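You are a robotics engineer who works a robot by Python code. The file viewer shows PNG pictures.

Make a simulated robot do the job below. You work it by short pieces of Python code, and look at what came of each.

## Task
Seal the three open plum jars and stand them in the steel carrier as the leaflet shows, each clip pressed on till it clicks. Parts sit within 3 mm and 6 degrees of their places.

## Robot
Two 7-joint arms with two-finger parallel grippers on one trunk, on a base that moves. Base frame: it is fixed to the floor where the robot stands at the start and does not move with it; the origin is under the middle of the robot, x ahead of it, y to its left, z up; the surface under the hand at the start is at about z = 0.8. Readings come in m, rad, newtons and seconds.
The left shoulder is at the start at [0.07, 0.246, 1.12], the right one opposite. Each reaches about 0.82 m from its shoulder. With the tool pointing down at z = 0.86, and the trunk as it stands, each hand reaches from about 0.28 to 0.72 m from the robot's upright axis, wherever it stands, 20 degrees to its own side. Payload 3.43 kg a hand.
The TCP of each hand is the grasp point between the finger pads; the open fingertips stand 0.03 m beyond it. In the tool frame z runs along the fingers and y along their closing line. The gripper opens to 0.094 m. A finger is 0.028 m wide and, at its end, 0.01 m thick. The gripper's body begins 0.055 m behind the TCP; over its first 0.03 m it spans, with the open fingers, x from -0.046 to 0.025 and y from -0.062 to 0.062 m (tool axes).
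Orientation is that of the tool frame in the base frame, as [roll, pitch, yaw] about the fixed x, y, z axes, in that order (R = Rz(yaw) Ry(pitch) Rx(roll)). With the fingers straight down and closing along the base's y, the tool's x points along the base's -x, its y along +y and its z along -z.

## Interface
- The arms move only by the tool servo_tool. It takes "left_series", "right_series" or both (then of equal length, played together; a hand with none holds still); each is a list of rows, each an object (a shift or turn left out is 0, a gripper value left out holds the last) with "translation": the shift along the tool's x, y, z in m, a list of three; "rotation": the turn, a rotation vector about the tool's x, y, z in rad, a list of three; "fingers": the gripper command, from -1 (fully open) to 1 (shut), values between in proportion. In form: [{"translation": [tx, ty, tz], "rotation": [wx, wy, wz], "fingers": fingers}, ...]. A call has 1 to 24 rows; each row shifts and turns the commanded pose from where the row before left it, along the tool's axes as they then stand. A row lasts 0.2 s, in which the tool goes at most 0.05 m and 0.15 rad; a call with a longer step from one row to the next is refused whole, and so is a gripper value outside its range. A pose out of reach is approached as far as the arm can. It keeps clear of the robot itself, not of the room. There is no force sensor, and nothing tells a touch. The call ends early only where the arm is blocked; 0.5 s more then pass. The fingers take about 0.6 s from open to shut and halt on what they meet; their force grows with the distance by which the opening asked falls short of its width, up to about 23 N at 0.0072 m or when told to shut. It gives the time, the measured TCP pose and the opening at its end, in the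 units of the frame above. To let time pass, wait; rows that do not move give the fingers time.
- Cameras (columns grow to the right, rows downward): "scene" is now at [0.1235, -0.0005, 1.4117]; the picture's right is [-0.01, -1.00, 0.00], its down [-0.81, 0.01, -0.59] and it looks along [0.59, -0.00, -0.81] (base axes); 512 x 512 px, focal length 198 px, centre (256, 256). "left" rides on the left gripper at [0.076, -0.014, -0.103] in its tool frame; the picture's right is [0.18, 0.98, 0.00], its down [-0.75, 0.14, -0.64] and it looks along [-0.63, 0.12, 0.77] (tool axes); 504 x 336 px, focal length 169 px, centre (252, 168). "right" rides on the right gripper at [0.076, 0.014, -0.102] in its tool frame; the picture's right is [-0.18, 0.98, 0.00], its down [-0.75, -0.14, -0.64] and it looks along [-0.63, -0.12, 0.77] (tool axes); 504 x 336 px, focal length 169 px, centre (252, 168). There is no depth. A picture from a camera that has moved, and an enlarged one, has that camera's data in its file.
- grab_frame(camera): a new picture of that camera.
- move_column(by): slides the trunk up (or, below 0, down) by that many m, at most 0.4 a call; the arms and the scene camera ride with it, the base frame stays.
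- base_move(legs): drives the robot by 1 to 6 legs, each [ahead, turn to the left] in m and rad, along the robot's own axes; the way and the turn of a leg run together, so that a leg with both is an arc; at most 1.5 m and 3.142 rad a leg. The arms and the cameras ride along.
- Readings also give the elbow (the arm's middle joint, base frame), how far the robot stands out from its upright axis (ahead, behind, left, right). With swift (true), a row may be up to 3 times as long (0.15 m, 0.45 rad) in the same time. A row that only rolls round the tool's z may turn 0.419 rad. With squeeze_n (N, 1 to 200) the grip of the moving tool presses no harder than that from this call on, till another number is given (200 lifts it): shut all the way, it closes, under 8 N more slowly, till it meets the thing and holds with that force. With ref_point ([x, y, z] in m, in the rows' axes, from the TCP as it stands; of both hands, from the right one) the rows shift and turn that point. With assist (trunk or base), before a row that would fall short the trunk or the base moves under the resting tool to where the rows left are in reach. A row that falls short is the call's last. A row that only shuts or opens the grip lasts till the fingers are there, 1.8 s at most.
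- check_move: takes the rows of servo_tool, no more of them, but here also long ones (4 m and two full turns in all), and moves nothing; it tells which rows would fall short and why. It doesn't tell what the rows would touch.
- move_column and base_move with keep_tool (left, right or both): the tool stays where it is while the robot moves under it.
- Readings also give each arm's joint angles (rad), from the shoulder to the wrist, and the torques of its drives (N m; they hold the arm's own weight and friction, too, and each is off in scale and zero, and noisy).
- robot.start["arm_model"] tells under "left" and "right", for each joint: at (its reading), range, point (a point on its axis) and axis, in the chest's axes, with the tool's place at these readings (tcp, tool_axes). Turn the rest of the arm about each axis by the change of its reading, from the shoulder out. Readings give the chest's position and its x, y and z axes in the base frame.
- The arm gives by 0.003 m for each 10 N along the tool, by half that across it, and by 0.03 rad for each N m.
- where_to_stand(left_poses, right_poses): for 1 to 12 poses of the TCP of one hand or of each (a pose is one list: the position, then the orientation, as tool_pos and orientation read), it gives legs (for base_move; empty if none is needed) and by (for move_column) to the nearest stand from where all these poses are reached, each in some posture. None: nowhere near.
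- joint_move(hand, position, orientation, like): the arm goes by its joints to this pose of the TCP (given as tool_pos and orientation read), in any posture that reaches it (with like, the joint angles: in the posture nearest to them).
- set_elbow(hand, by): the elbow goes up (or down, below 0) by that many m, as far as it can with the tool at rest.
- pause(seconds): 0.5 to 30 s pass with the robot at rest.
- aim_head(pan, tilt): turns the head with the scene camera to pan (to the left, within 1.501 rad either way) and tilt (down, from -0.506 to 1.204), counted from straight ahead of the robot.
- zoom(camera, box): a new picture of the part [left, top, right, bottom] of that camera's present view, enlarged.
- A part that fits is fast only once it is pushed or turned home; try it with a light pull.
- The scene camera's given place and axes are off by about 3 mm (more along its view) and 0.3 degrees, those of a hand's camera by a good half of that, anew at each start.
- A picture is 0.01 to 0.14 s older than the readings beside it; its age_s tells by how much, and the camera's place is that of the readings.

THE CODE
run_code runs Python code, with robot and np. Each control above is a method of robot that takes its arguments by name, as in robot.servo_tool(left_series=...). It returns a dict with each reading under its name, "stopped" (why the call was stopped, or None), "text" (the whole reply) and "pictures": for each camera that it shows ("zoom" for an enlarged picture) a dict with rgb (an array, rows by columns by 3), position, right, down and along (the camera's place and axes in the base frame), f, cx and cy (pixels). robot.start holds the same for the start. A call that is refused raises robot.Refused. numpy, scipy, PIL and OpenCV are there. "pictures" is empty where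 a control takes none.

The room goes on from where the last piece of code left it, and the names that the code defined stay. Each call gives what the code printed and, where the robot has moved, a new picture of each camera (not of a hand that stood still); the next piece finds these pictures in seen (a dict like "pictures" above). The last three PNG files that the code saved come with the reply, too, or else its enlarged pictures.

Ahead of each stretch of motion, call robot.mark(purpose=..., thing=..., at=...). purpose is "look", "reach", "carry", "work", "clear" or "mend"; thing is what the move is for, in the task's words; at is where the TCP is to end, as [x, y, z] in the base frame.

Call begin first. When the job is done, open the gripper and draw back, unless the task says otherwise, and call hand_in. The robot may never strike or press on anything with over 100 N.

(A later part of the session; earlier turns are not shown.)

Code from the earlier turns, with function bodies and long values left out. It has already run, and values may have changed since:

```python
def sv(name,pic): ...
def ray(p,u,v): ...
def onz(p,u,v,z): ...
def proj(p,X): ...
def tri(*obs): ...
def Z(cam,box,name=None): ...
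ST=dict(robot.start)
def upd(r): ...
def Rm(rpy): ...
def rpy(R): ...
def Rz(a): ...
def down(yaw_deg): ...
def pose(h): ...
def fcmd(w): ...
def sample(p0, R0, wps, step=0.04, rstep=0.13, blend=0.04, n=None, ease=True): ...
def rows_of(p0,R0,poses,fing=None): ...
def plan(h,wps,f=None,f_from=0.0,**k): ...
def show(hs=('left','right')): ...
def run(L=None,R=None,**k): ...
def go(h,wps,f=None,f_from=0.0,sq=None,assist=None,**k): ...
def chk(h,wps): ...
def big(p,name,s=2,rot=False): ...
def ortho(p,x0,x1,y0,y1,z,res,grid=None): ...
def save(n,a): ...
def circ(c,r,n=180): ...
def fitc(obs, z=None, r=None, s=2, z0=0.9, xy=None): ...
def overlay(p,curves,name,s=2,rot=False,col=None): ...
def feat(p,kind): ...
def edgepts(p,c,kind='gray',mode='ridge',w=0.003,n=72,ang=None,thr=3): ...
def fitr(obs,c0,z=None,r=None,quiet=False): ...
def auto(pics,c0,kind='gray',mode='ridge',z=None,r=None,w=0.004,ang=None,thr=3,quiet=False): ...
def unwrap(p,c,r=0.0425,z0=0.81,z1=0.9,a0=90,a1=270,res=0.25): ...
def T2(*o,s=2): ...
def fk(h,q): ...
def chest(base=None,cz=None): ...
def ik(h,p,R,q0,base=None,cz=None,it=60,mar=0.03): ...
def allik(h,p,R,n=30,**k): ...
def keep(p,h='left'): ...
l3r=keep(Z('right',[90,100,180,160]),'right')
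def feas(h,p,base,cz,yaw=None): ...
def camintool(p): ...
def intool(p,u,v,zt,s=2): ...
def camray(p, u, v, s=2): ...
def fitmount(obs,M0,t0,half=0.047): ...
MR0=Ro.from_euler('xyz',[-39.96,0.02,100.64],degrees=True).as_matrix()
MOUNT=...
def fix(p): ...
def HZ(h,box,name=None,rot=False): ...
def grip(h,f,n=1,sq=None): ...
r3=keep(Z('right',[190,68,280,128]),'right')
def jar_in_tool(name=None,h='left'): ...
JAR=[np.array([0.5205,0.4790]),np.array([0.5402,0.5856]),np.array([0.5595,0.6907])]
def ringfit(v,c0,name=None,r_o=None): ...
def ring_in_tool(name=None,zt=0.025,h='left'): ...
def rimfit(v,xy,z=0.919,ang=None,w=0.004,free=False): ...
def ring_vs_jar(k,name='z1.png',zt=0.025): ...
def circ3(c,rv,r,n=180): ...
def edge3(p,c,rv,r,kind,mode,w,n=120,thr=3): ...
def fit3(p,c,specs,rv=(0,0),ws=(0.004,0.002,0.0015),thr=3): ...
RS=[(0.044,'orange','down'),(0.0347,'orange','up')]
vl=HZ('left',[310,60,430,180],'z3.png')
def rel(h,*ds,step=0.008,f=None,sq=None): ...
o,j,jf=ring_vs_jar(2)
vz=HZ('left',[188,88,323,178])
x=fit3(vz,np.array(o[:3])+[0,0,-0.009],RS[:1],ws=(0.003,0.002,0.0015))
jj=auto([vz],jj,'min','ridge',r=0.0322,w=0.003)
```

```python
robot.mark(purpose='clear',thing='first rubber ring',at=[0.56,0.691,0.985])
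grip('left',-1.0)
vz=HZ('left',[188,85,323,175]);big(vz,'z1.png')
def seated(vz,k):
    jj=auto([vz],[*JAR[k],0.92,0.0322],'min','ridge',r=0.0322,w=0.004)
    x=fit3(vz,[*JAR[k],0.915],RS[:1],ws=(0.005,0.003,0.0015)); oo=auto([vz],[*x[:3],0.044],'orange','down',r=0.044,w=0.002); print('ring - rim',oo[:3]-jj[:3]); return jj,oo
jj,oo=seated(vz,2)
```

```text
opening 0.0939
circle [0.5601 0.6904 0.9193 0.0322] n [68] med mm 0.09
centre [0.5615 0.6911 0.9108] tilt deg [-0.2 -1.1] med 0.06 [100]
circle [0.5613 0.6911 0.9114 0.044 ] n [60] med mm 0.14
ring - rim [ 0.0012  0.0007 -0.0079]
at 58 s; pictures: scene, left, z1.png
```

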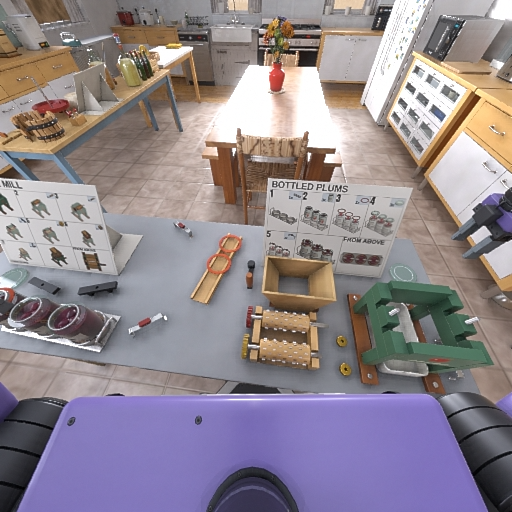

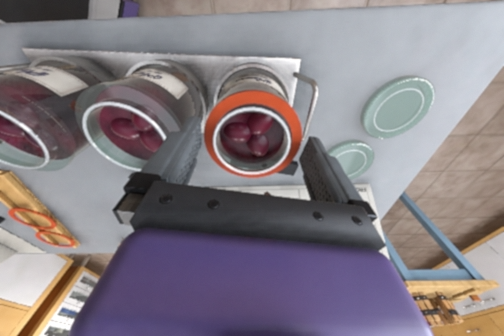

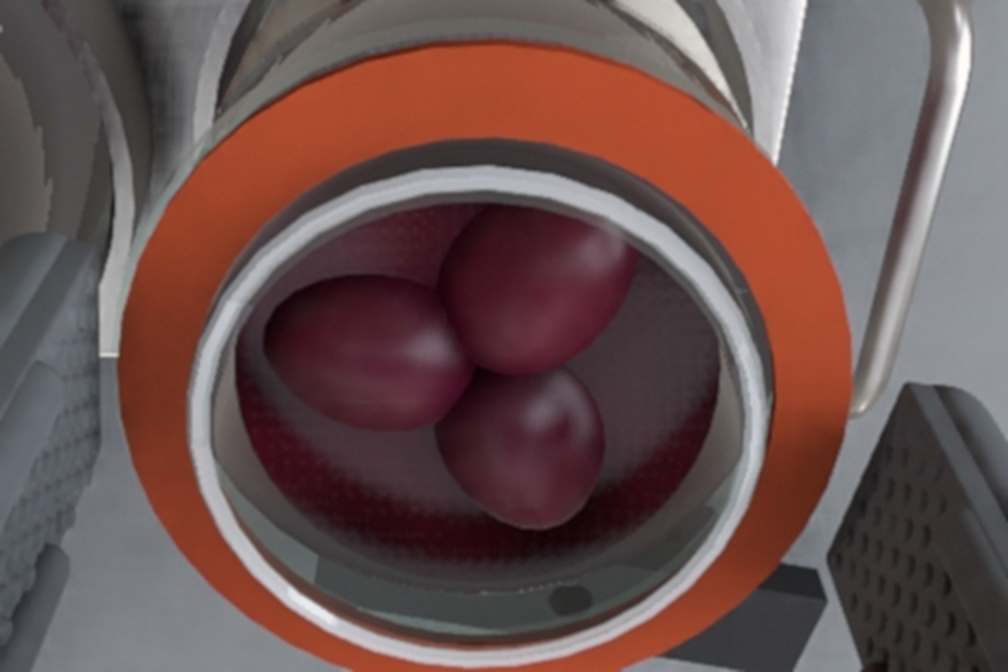

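```python
def ring_hover(xy,label):
    p0,R0=pose('left')
    wp=[([p0[0],p0[1],0.982],R0),([0.55*p0[0]+0.45*xy[0],0.36,0.975],down(-19.6)),([xy[0],xy[1]+0.002,0.915],down(-19.6)),([xy[0],xy[1],0.868],down(-19.6))]
    c=chk('left',wp)
    if 'every row' not in c['text']: return None
    robot.mark(purpose='reach',thing=label,at=[float(xy[0]),float(xy[1]),0.839])
    go('left',wp,blend=0.025)
    v,o,t=ring_in_tool(zt=0.055)
    p0,_=pose('left'); d=o[:3]+[0,0,0.0248]-v['tcp']
    if np.abs(d[:2]).max()>0.008: print('far off',d); return None
    go('left',[(p0+d*[1,1,0.45],down(-19.6)),(p0+d,down(-19.6))],step=0.014,blend=0.004)
    return ring_in_tool('z1.png')
res=ring_hover([0.7495,0.131],'second rubber ring')
```

```text
every row is in reach
left [0.7493 0.1296 0.8674] [179.7  -0.1 160.1] open 0.0939 q [ 2.34 -0.22  0.15  1.61  0.26 -0.82  0.09] elb [0.51 0.18 1.29]
t 62.8 base [0.2234, 0.0015, -0.002] chest [0.2222, -0.0009, 1.1196] stopped None
circle [0.7496 0.1304 0.8142 0.044 ] n [72] med mm 0.06
circle [0.7494 0.1306 0.8142 0.0346] n [72] med mm 0.08
ring in tool [-0.0003  0.001   0.0528]
left [0.7493 0.1316 0.8395] [-179.9    0.2  160.2] open 0.0939 q [ 2.26 -0.21  0.14  1.59  0.24 -0.76  0.07] elb [0.53 0.18 1.27]
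t 64.0 base [0.2234, 0.0015, -0.002] chest [0.2222, -0.0009, 1.1196] stopped None
circle [0.7493 0.1299 0.8136 0.044 ] n [72] med mm 0.08
circle [0.749  0.1301 0.8136 0.0345] n [72] med mm 0.14
ring in tool [ 0.0004 -0.0011  0.0251]
at 64 s; pictures: scene, left, z1.png
```

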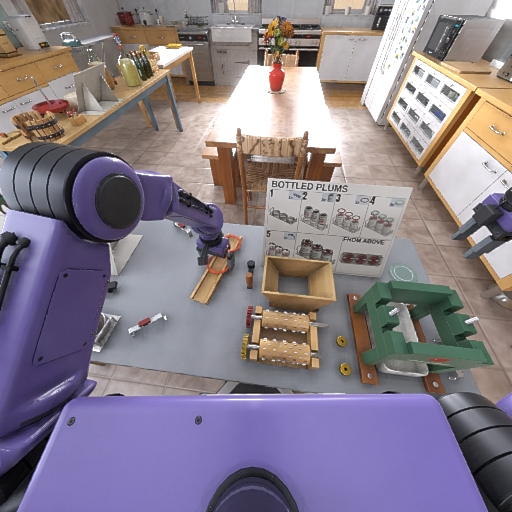

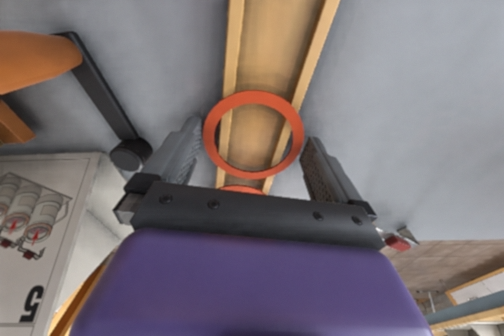

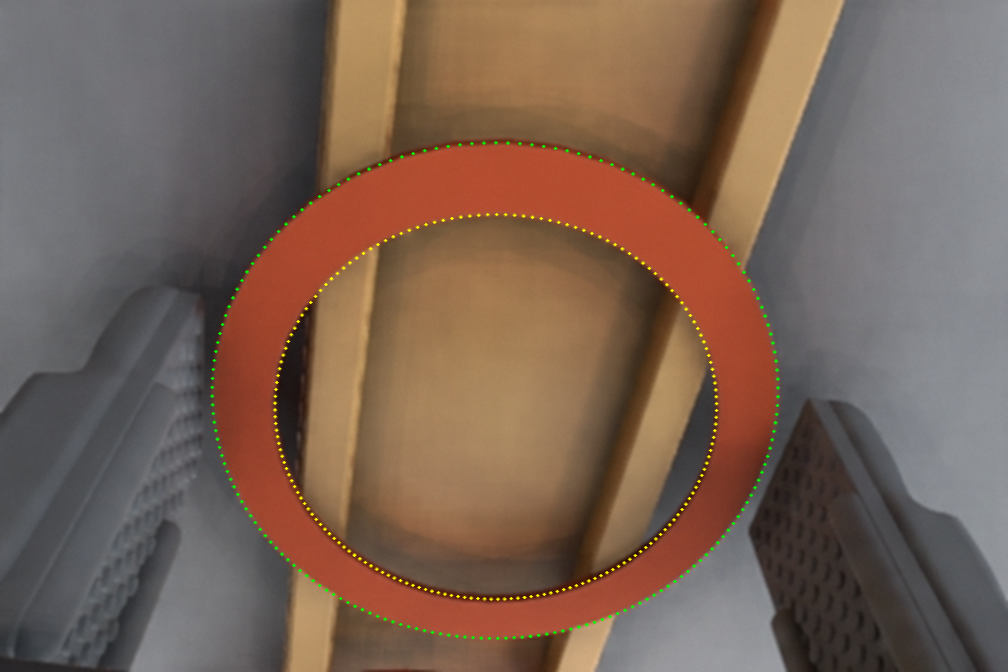

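```python
def rimfit(v,xy,z=0.919,w=0.004,free=False,r=0.0322):
    c=np.array([xy[0],xy[1],z,r]);F=feat(v,'orange')
    for ww in (w,0.003,0.002):
        pts=edgepts(v,c,'min','ridge',ww,n=120,thr=2)
        pts=[(a,b) for a,b in pts if F[max(0,int(b)-4):int(b)+5,max(0,int(a)-4):int(a)+5].max()<60]
        c=fitr([(v,pts)],c,z=None if free else z,r=r,quiet=ww>0.002)
    return c
def ring_vs_jar(k,name='z1.png'):
    v=HZ('left',[185,82,326,182]); c0=v['tcp']+v['R']@[0,0,0.0247]
    x=fit3(v,c0,RS); print('ring in tool',v['R'].T@(x[:3]-v['tcp']))
    j=rimfit(v,JAR[k]); jf=rimfit(v,j[:2],free=True)
    overlay(v,[circ3(x,x[3:],.044),circ(jf,.0322)],name); print('jar - ring',(j[:3]-x[:3]),' free',jf[:3]-x[:3]); return x,j,jf
def ring_carry(k,label):
    grip('left',1.0)
    p0,_=pose('left')
    wp=[([p0[0],p0[1],0.90],down(-19.6)),([0.5*p0[0]+0.5*JAR[k][0],0.34,0.98],down(-19.6)),([JAR[k][0]+0.003,JAR[k][1]-0.02,0.98],down(-19.6)),([JAR[k][0],JAR[k][1],0.956],down(-19.6))]
    robot.mark(purpose='carry',thing=label,at=[float(JAR[k][0]),float(JAR[k][1]),0.940])
    if ST['left_opening']>0.08:
        go('left',wp,blend=0.04); return ring_vs_jar(k)
x,j,jf=ring_carry(1,'second rubber ring')
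```

```text
opening 0.0865
left [0.5368 0.5821 0.9568] [-180.     0.2  160.7] open 0.0865 q [ 2.78  0.33 -0.91  1.88  0.38 -0.92 -1.13] elb [0.4  0.36 1.36]
t 68.7 base [0.2234, 0.0015, -0.002] chest [0.222, -0.001, 1.12] stopped None
centre [0.5365 0.5827 0.9328] tilt deg [ 2.4 -1.5] med 0.14 [116, 120]
ring in tool [0.0005 0.0002 0.0234]
circle [0.5396 0.5862 0.919  0.0322] n [90] med mm 0.08
circle [0.5398 0.5861 0.9188 0.0322] n [89] med mm 0.09
jar - ring [ 0.0031  0.0034 -0.0138]  free [ 0.0032  0.0034 -0.014 ]
at 69 s; pictures: scene, left, z1.png
```

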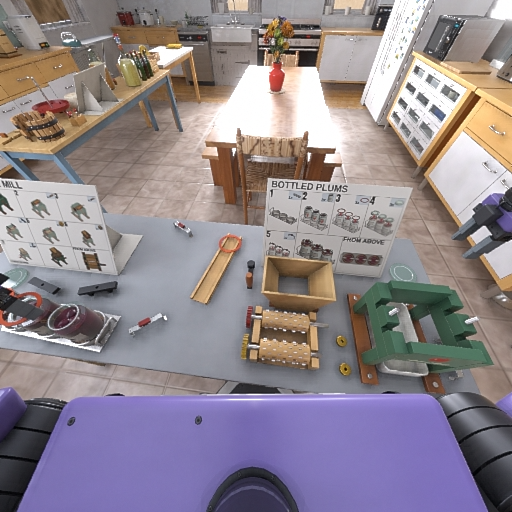

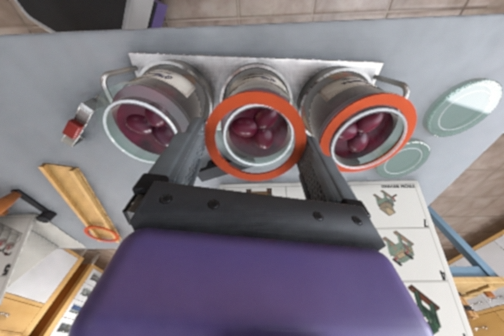

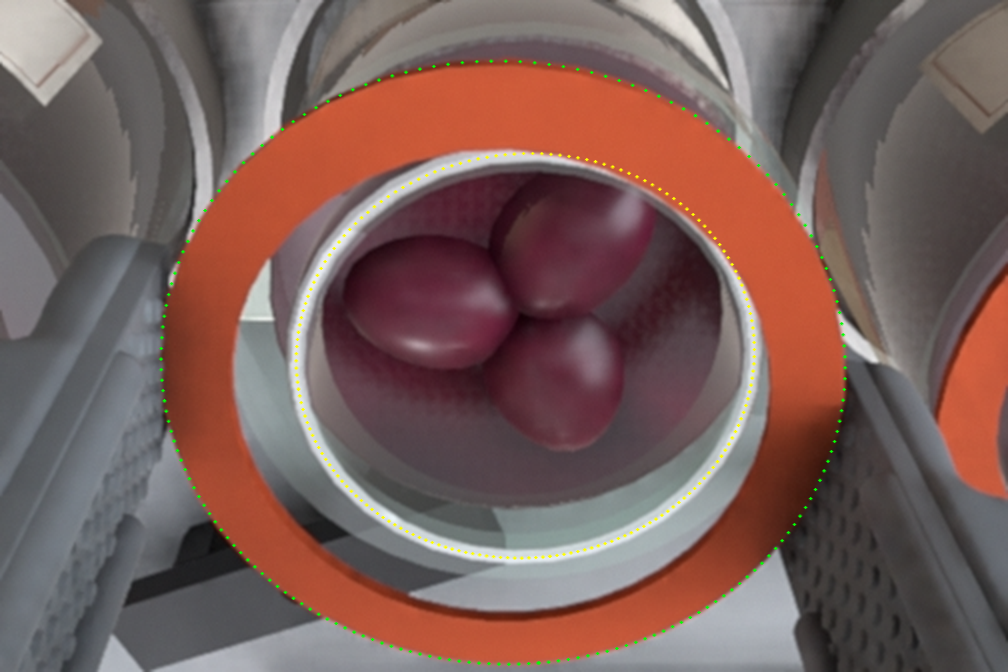

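```python
def ring_down(k,x,jf):
    d=jf[:3]-x[:3]
    rel('left',[d[0]-0.0002,d[1],d[2]+0.0068],step=0.006)
    x,j,jf=ring_vs_jar(k); d=jf[:3]-x[:3]
    if np.hypot(d[0],d[1])>0.002: print('not aligned');return False
    rel('left',[d[0]*0.8,d[1]*0.8,-0.002],[0,0,d[2]+0.002-0.0035],step=0.004)
    vz=HZ('left',[185,82,326,182],'z2.png'); x=fit3(vz,vz['tcp']+vz['R']@[0,0,0.0247],RS[:1]); print('ring in tool',vz['R'].T@(x[:3]-vz['tcp']))
    jj=auto([vz],[*JAR[k],0.92,0.0322],'min','ridge',r=0.0322,w=0.003); print('rim - ring',jj[:3]-x[:3]); return True
ring_down(1,x,jf)
```

```text
left [0.5412 0.5875 0.9486] [-179.9    0.2  160.7] open 0.0865 q [ 2.76  0.36 -0.9   1.86  0.37 -0.91 -1.13] elb [0.41 0.37 1.36]
t 69.7 base [0.2234, 0.0015, -0.002] chest [0.2222, -0.0006, 1.1199] stopped None
centre [0.5411 0.5873 0.9251] tilt deg [ 2.4 -1.5] med 0.15 [115, 120]
ring in tool [0.0005 0.0001 0.0234]
circle [0.5401 0.5861 0.919  0.0322] n [82] med mm 0.09
circle [0.5403 0.5861 0.9187 0.0322] n [82] med mm 0.08
jar - ring [-0.0011 -0.0012 -0.0061]  free [-0.0009 -0.0012 -0.0063]
left [0.5401 0.5858 0.9419] [-179.9    0.3  160.7] open 0.0865 q [ 2.75  0.37 -0.89  1.86  0.37 -0.89 -1.14] elb [0.41 0.37 1.35]
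t 70.7 base [0.2234, 0.0015, -0.002] chest [0.2219, -0.0012, 1.1201] stopped None
centre [0.5402 0.5861 0.9182] tilt deg [ 2.1 -1.6] med 0.10 [115]
ring in tool [0.0005 0.0002 0.0233]
circle [0.5391 0.5858 0.9196 0.0322] n [72] med mm 0.11
rim - ring [-0.0012 -0.0002  0.0014]
at 71 s; pictures: scene, left, z1.png, z2.png
```

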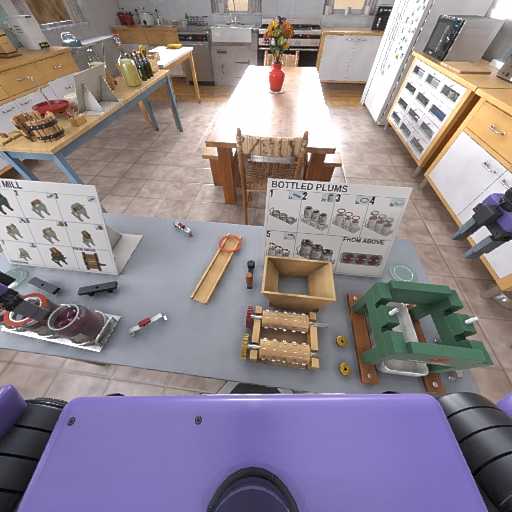

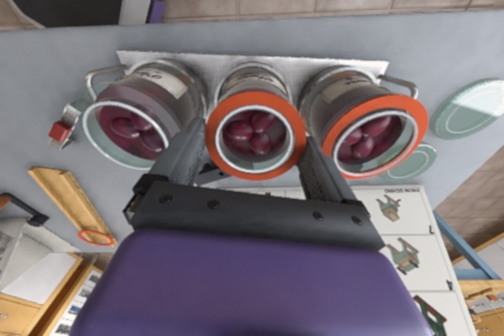

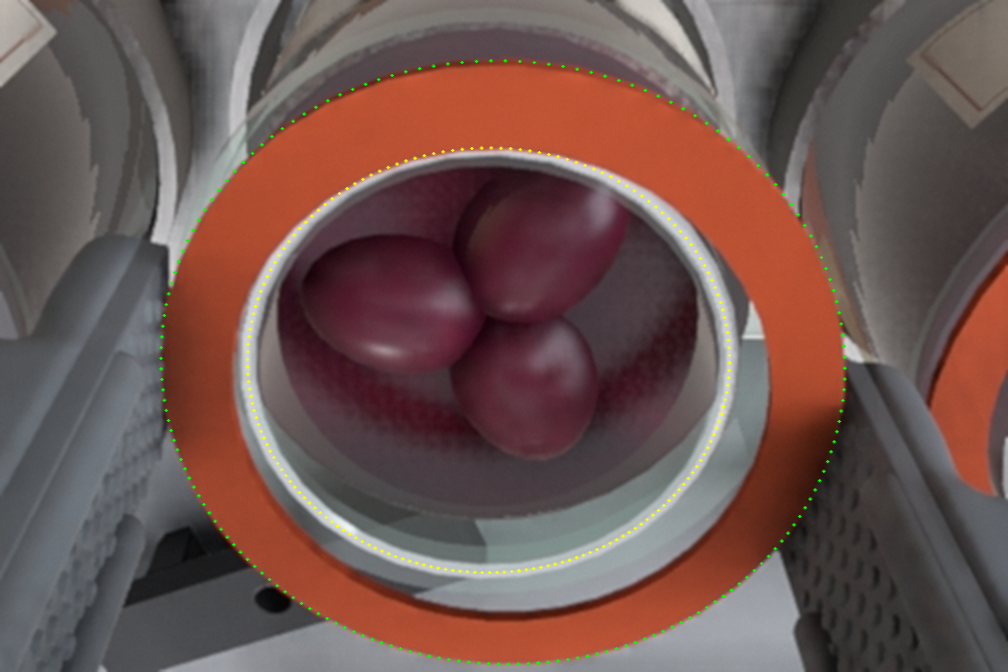

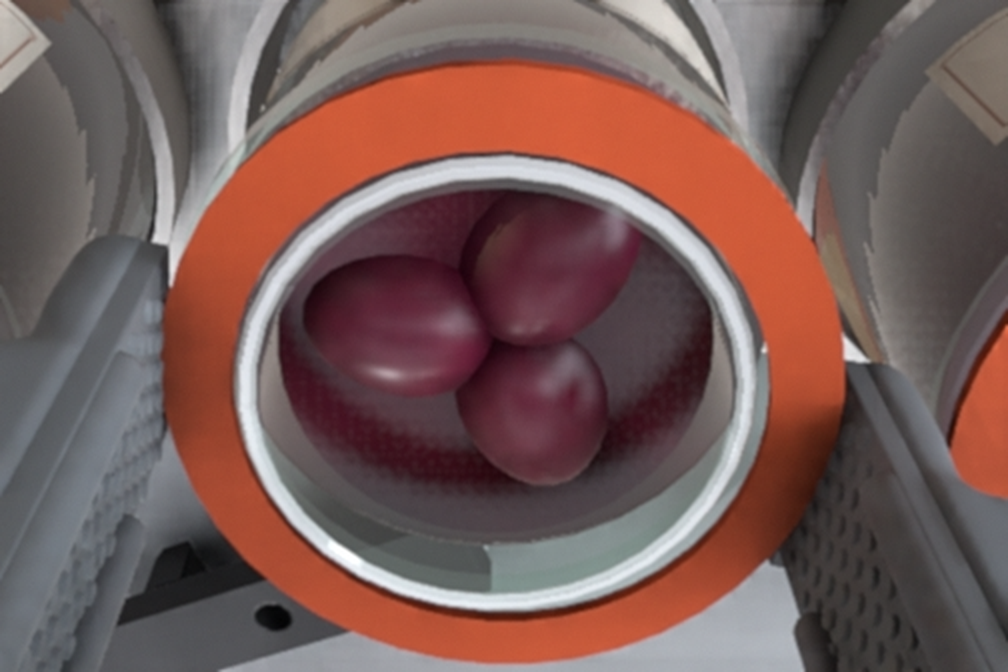

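```python
robot.mark(purpose='clear',thing='second rubber ring',at=[0.54,0.586,0.982])
grip('left',-1.0); show(['left'])
vz=HZ('left',[185,82,326,182],'z2.png'); jj,oo=seated(vz,1)
if oo[2]-jj[2]<-0.005: res=ring_hover([0.843,0.0968],'third rubber ring')
```

```text
opening 0.0937
left [0.5413 0.5852 0.9386] [-179.7    0.1  160.7] open 0.0937 q [ 2.74  0.37 -0.89  1.86  0.37 -0.88 -1.14] elb [0.41 0.38 1.35]
t 71.3 base [0.2234, 0.0015, -0.002] chest [0.2222, -0.0006, 1.1199] stopped None
circle [0.5387 0.5853 0.9194 0.0322] n [72] med mm 0.09
centre [0.5401 0.5859 0.9112] tilt deg [-0.4 -0.5] med 0.09 [120]
circle [0.54   0.5858 0.9116 0.044 ] n [72] med mm 0.12
ring - rim [ 0.0012  0.0005 -0.0078]
every row is in reach
left [0.8416 0.0957 0.8667] [179.8  -0.2 160.3] open 0.0937 q [ 2.02 -0.25  0.1   1.01  0.33 -1.17  0.24] elb [0.55 0.17 1.21]
t 75.5 base [0.2234, 0.0015, -0.002] chest [0.222, 0.0003, 1.1207] stopped None
circle [0.8434 0.0951 0.8133 0.044 ] n [72] med mm 0.06
circle [0.8432 0.0953 0.8133 0.0346] n [72] med mm 0.07
ring in tool [-0.0013 -0.0001  0.0527]
left [0.8439 0.098  0.8384] [179.8  -0.1 160.3] open 0.0937 q [ 1.95 -0.25  0.09  0.98  0.31 -1.13  0.22] elb [0.56 0.17 1.2 ]
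t 76.7 base [0.2234, 0.0015, -0.002] chest [0.222, 0.0004, 1.1207] stopped None
circle [0.8442 0.0955 0.813  0.044 ] n [72] med mm 0.06
circle [0.8438 0.0957 0.813  0.0345] n [72] med mm 0.15
ring in tool [-0.0014 -0.0024  0.0246]
at 77 s; pictures: scene, left, z2.png, z1.png
```

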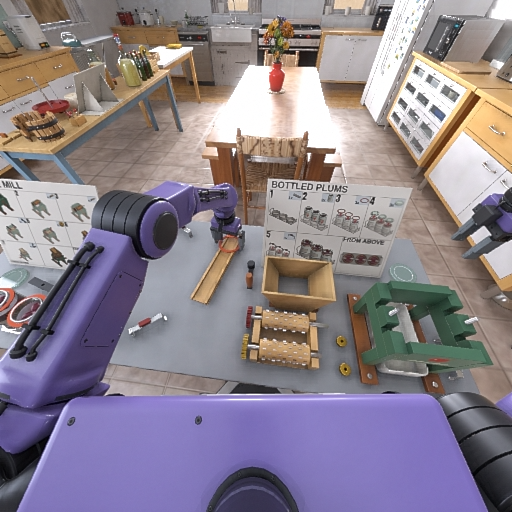

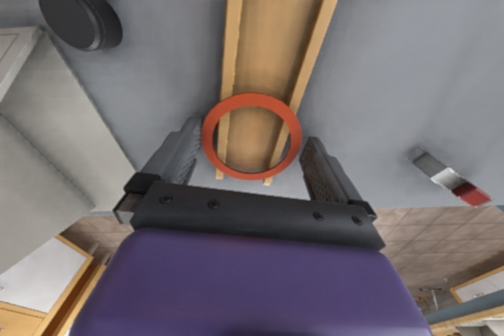

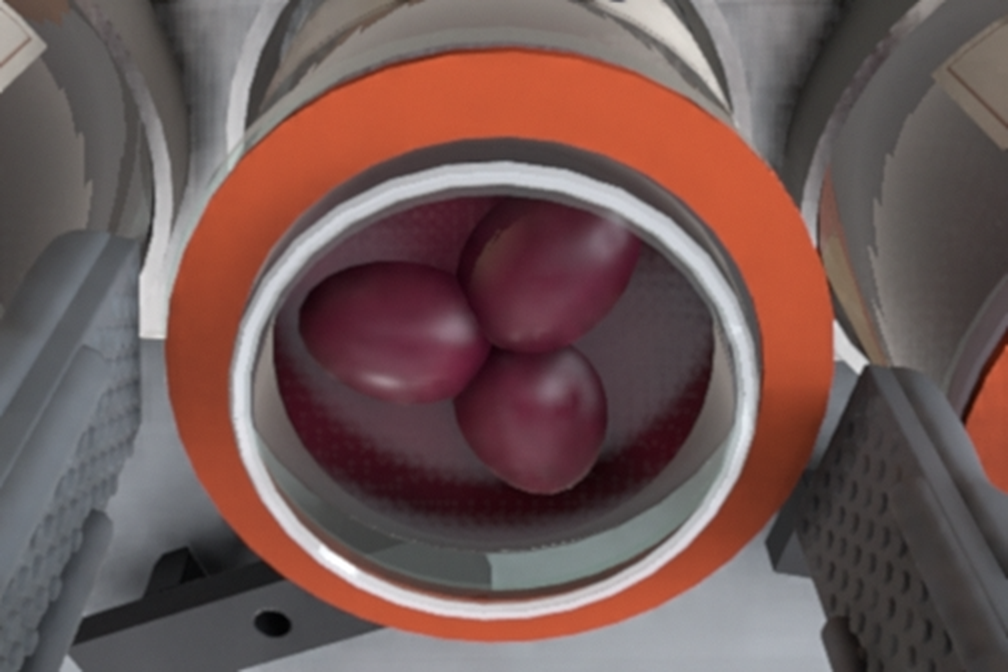

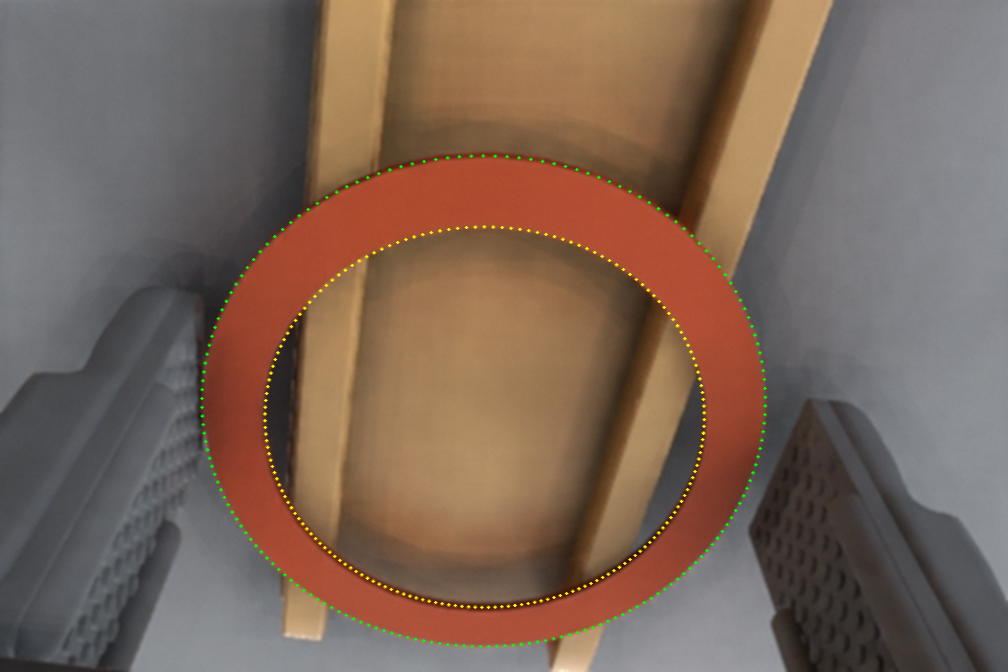

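```python
x,j,jf=ring_carry(0,'third rubber ring')
ring_down(0,x,jf)
```

```text
opening 0.0865
left [0.5165 0.4779 0.957 ] [-179.8    0.2  160.8] open 0.0865 q [ 2.86  0.05 -0.82  2.25  0.49 -0.79 -1.17] elb [0.39 0.28 1.39]
t 81.5 base [0.2234, 0.0016, -0.002] chest [0.2214, 0.0005, 1.1186] stopped None
centre [0.5178 0.4773 0.933 ] tilt deg [ 2.5 -0.3] med 0.16 [113, 120]
ring in tool [-0.0009  0.0001  0.0231]
circle [0.5192 0.4787 0.919  0.0322] n [83] med mm 0.11
circle [0.5194 0.4786 0.9187 0.0322] n [84] med mm 0.12
jar - ring [ 0.0014  0.0014 -0.014 ]  free [ 0.0016  0.0013 -0.0143]
left [0.5195 0.4807 0.9481] [-179.9    0.2  160.8] open 0.0865 q [ 2.8   0.04 -0.83  2.24  0.57 -0.78 -1.24] elb [0.4  0.28 1.38]
t 82.5 base [0.2234, 0.0016, -0.002] chest [0.2217, 0.0007, 1.1184] stopped None
centre [0.5214 0.4805 0.9242] tilt deg [ 2.6 -0.3] med 0.15 [112, 120]
ring in tool [-0.0009  0.0001  0.0232]
circle [0.5199 0.4797 0.919  0.0322] n [83] med mm 0.21
circle [0.5208 0.4796 0.9179 0.0322] n [82] med mm 0.11
jar - ring [-0.0015 -0.0008 -0.0052]  free [-0.0006 -0.0009 -0.0063]
left [0.5196 0.4792 0.9416] [180.    0.2 160.8] open 0.0865 q [ 2.79  0.06 -0.83  2.25  0.56 -0.75 -1.25] elb [0.41 0.28 1.38]
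t 83.6 base [0.2234, 0.0016, -0.002] chest [0.221, -0.0018, 1.1196] stopped None
centre [0.5204 0.4786 0.9191] tilt deg [ 2.9 -2.1] med 0.06 [106]
ring in tool [-0.0011  0.0001  0.0225]
circle [0.5199 0.4786 0.9195 0.0322] n [72] med mm 0.09
rim - ring [-0.0005 -0.0001  0.0003]
at 84 s; pictures: scene, left, z1.png, z2.png
```

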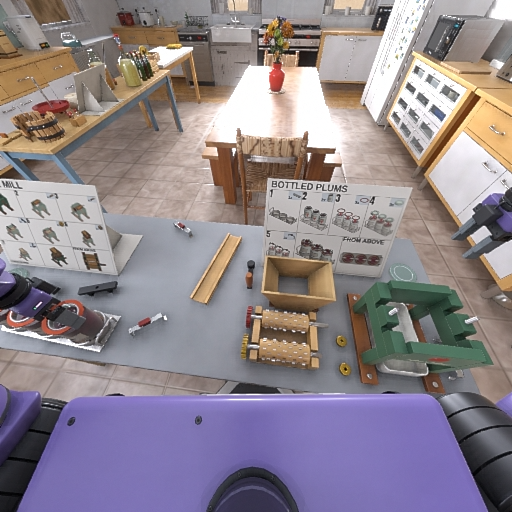

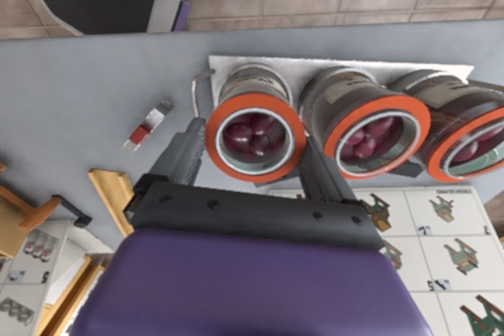

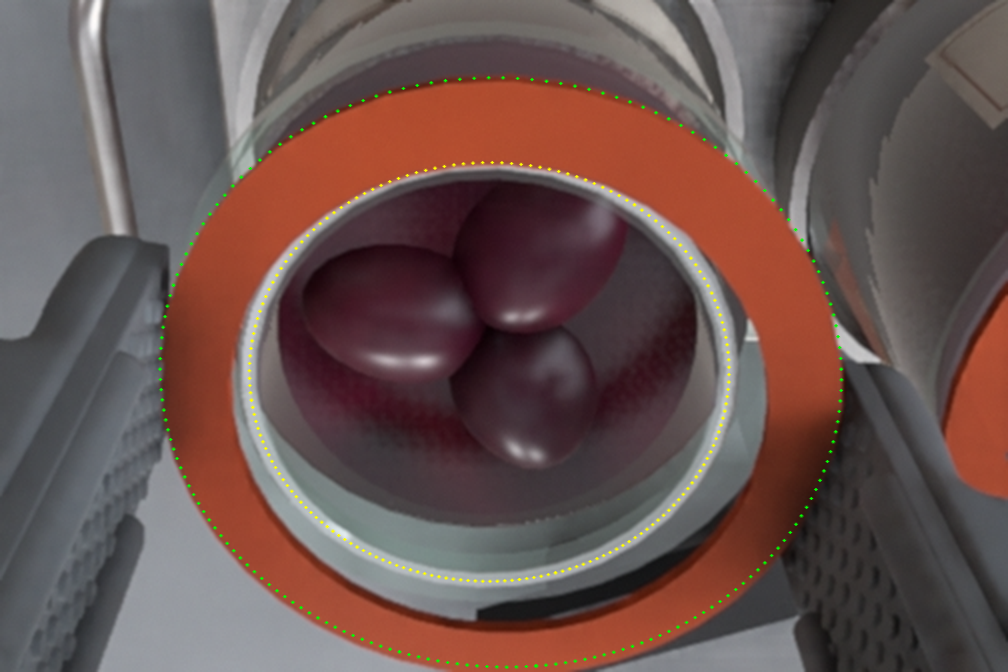

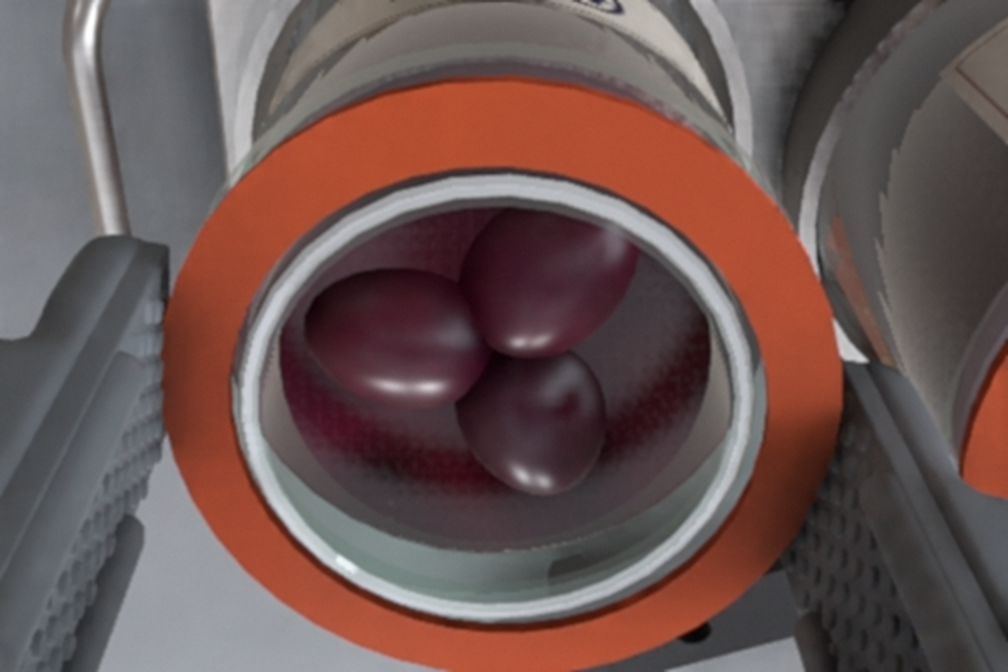

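```python
robot.mark(purpose='clear',thing='third rubber ring',at=[0.52,0.479,0.99])
grip('left',-1.0)
vz=HZ('left',[185,82,326,182],'z2.png'); jj,oo=seated(vz,0)
def P6(p,yaw): return [float(x) for x in p]+[float(a) for a in rpy(down(yaw))]
LP=[P6([0.6026,0.890,0.835],30),P6([0.6907,0.84,0.835],0),P6([*JAR[1],0.98],0),P6([*JAR[2],0.98],0),P6([0.527,0.314,0.867],32)]
RP=[P6([*JAR[0],0.99],60),P6([*JAR[0],0.945],60),P6([0.438,-0.53,0.867],83)]
for lp,rp in[(LP,RP),(LP,RP+[P6([0.915,0.2955,0.867],-38),P6([*JAR[1],0.99],0)]),(LP+[P6([0.915,0.2955,0.867],-38)],RP[:2]),(LP,RP[:2])]:
    r=robot.where_to_stand(left_poses=lp,right_poses=rp);print({k:v for k,v in r.items() if k in('text','legs','by')})
```

```text
opening 0.0943
circle [0.5197 0.4787 0.9195 0.0322] n [72] med mm 0.04
centre [0.5204 0.4787 0.9113] tilt deg [ 0.2 -0.7] med 0.10 [120]
circle [0.5202 0.4789 0.9118 0.044 ] n [72] med mm 0.13
ring - rim [ 0.0005  0.0002 -0.0077]
{'text': 'legs: [[0.0, 1.25], [0.2372, 0.0], [0.0, -0.988]]\nby: 0.0', 'legs': [[0.0, 1.25], [0.2372, 0.0], [0.0, -0.988]], 'by': 0.0}
{'text': 'legs: [[0.0, 1.25], [0.2372, 0.0], [0.0, -0.726]]\nby: 0.0', 'legs': [[0.0, 1.25], [0.2372, 0.0], [0.0, -0.726]], 'by': 0.0}
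{'text': 'legs: None\nby: None', 'legs': None, 'by': None}
{'text': 'legs: [[0.0, -1.571], [-0.3, 0.0], [0.0, 1.571]]\nby: 0.0', 'legs': [[0.0, -1.571], [-0.3, 0.0], [0.0, 1.571]], 'by': 0.0}
at 84 s; pictures: scene, left, z2.png
```

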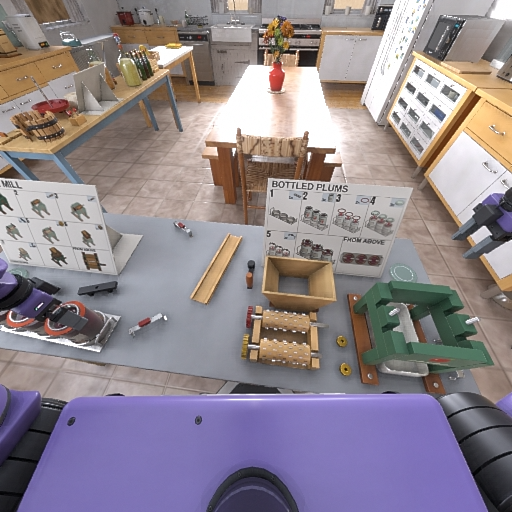

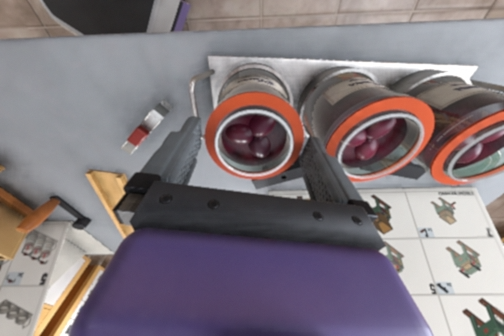

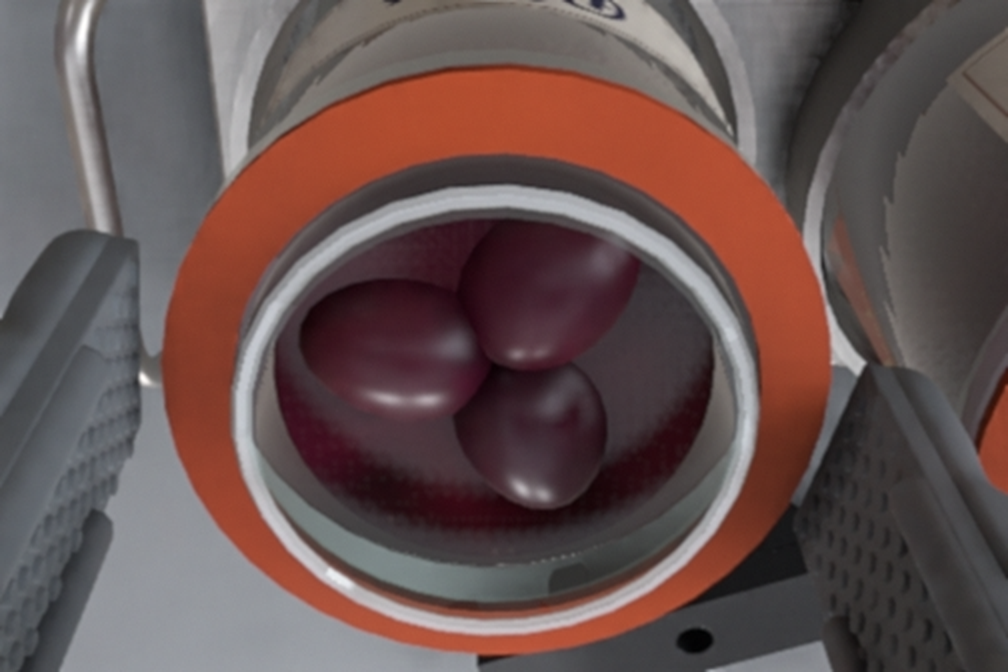

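```python
l3f=fix(l3r); r3f=fix(r3)
L3=auto([r3f],[0.707,-0.521,0.812,0.030],z=0.812,w=0.008); L3b=auto([l3f],[0.707,-0.521,0.812,0.030],z=0.812,w=0.006); L3c=auto([r3f,l3f],L3)
p0,R0=pose('left')
wpR=[([0.704,-0.526,0.97],down(83)),([L3[0],L3[1],0.875],down(83))]
c=chk('right',wpR+[([L3[0],L3[1],0.83],down(83))])
if 'every row' in c['text']:
    robot.mark(purpose='clear',thing='third rubber ring',at=[float(p0[0]),float(p0[1]),1.0])
    go('left',[([p0[0],p0[1],1.0],R0)],step=0.03)
    robot.mark(purpose='reach',thing='glass lid behind the mill',at=[float(L3[0]),float(L3[1]),0.835])
    go('right',wpR,f=-1.0,blend=0.04)
    fc=keep(Z('right',[150,125,234,181]),'right');fd=keep(Z('right',[270,105,354,161]),'right');big(fc,'z1.png');big(fd,'z2.png')
    l3h=keep(Z('right',[165,55,345,175]),'right');big(l3h,'z3.png')
```

```text
circle [ 0.7055 -0.5213  0.812   0.0299] n [72] med mm 0.06
circle [ 0.7077 -0.521   0.812   0.0301] n [72] med mm 0.07
circle [ 0.7049 -0.522   0.815   0.0297] n [72, 72] med mm 0.08
every row is in reach
left [0.5187 0.4787 1.0014] [180.    0.2 160.8] open 0.0943 q [ 2.82 -0.12 -0.91  2.22  0.71 -1.   -1.24] elb [0.4  0.23 1.39]
t 85.4 base [0.2234, 0.0016, -0.002] chest [0.2215, 0.0004, 1.1188] stopped None
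right [ 0.7034 -0.5215  0.8747] [-179.9    0.1  -96.9] open 0.0934 q [ 2.08  1.35  0.82  1.5  -0.98 -1.58 -0.88] elb [ 0.38 -0.52  1.14]
t 87.2 base [0.2234, 0.0016, -0.002] chest [0.2214, 0.0005, 1.1188] stopped None
at 87 s; pictures: scene, right, left, z1.png, z2.png, z3.png
```

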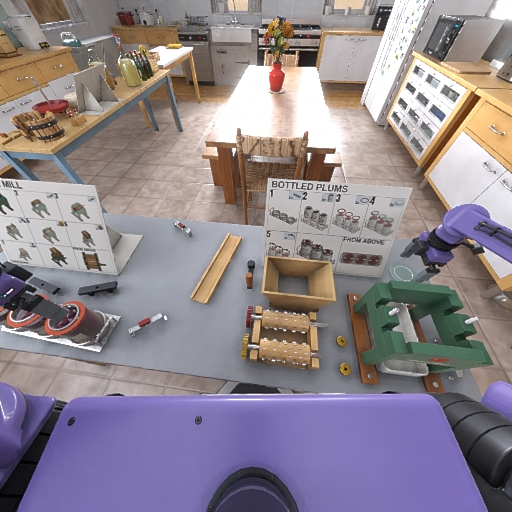

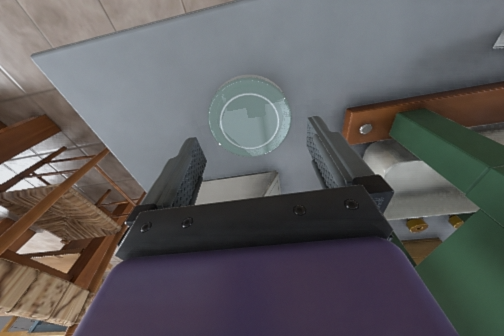

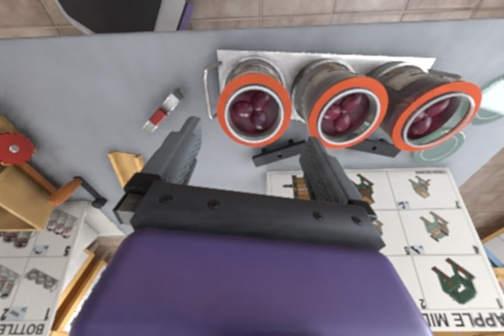

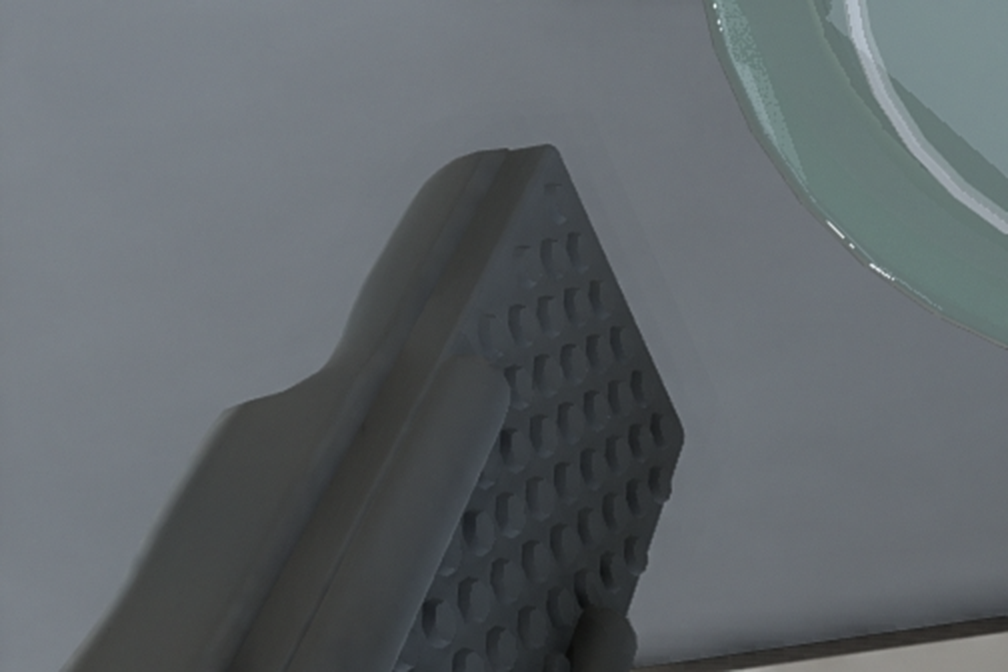

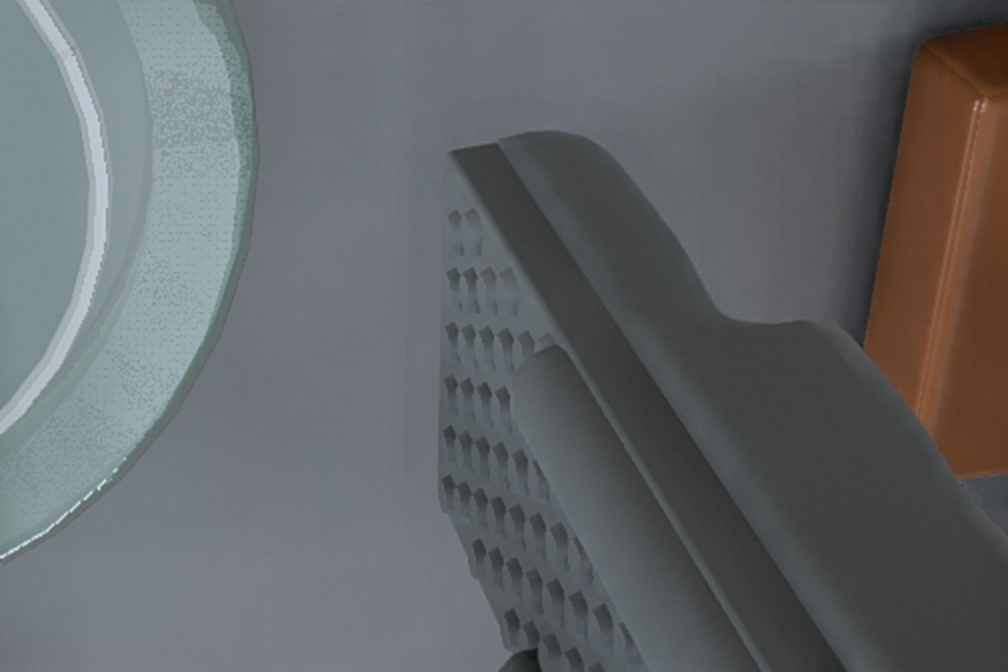

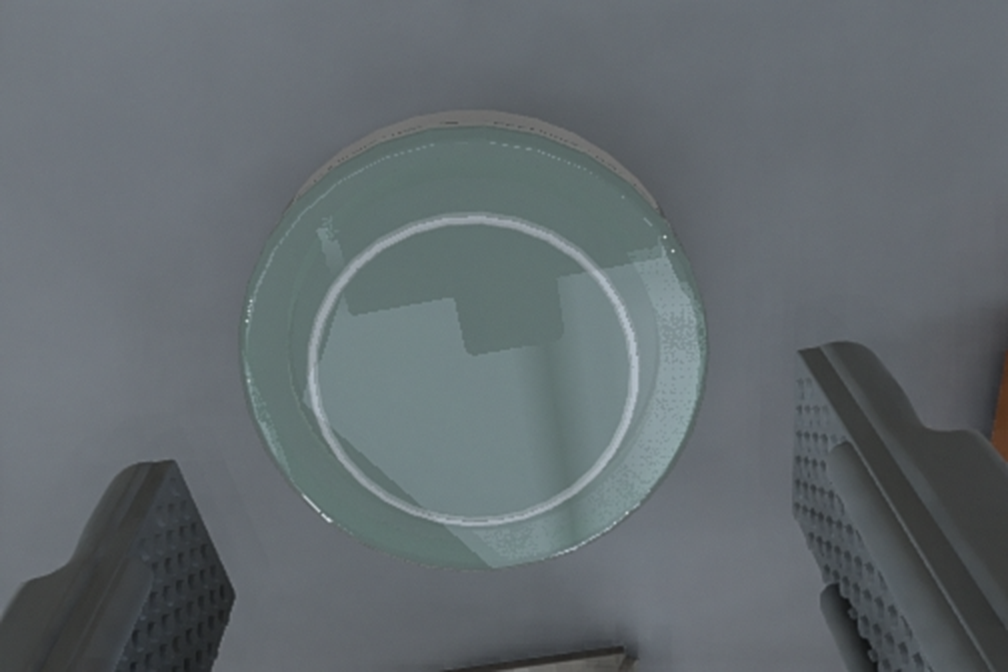

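```python
xr=fitmount([(fc,554,144),(fc,685,437),(fd,447,152),(fd,438,497)],MR0,[0.076,0.014,-0.102],half=0.0473)
MOUNT['right']['t']=xr[:3].copy()
l3hf=fix(l3h);l3f=fix(l3r);r3f=fix(r3)
a=auto([l3hf],L3,r=0.030,w=0.006); b=auto([l3hf,r3f,l3f],a); 
top=fitc([(l3hf,[(240,335),(252,420),(300,498),(380,550),(490,571),(600,542),(675,465),(706,350)])],xy=a[:2],r=0.044,z0=0.81)
bt=fitc([(l3hf,[(310,178),(360,139),(420,116),(470,110),(540,118),(600,147),(645,190)])],xy=a[:2],r=0.044,z0=0.80)
md=fitc([(l3hf,[(310,183),(360,152),(420,132),(470,126),(540,135),(600,162),(645,196)])],xy=a[:2],r=0.044,z0=0.80)
print(l3hf['tcp'], l3hf['R'].T@(a[:3]-l3hf['tcp']))
```

```text
[ 0.0773  0.0141 -0.1001  0.0137] [ 0.06  0.03  0.04 -0.04 -0.12 -0.08  0.04 -0.04  0.03 -0.03  0.13 -0.05]
circle [ 0.7064 -0.5223  0.8102  0.03  ] n [72] med mm 0.07
circle [ 0.7054 -0.5233  0.8137  0.0297] n [72, 72, 72] med mm 0.16
circle [ 0.7064 -0.5223  0.8082  0.044 ] rms mm 0.50
circle [ 0.7064 -0.5223  0.799   0.044 ] rms mm 0.22
circle [ 0.7064 -0.5223  0.8103  0.044 ] rms mm 0.12
[ 0.7035 -0.5213  0.8752] [ 0.0006 -0.0028  0.065 ]
at 87 s; pictures: none, as the robot has not moved
```

```python
RW=0.0299
def lid_in_tool(h,zt=0.021,name=None,w=0.005):
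    v=HZ(h,[170,70,335,180] if zt<0.04 else [170,55,335,165]); c0=v['tcp']+v['R']@[0,0,zt]
    o=auto([v],[*c0,RW],'gray','ridge',r=RW,w=w,thr=1.5)
    t=v['R'].T@(o[:3]-v['tcp']);print('lid in tool',t)
    if name: overlay(v,[circ(o,RW),circ([o[0],o[1],o[2]-0.002],0.044),circ([o[0],o[1],o[2]-0.0115],0.044)],name)
    return v,o,t
p0,_=pose('right'); d=np.array([0.7061,-0.5225,0.8325])-l3hf['tcp']
go('right',[(p0+d*[1,1,0.5],down(83)),(p0+d,down(83))],step=0.014,blend=0.004)
v,o,t=lid_in_tool('right',name='z1.png')
```

```text
right [ 0.7061 -0.5222  0.8324] [-179.9    0.1  -96.9] open 0.0934 q [ 1.98  1.3   0.78  1.46 -1.   -1.42 -0.96] elb [ 0.39 -0.52  1.14]
t 88.7 base [0.2234, 0.0015, -0.002] chest [0.2215, 0.0005, 1.1188] stopped None
circle [ 0.7058 -0.5224  0.8115  0.0299] n [72] med mm 0.07
lid in tool [ 0.0003 -0.0003  0.0209]
at 89 s; pictures: scene, right, z1.png
```

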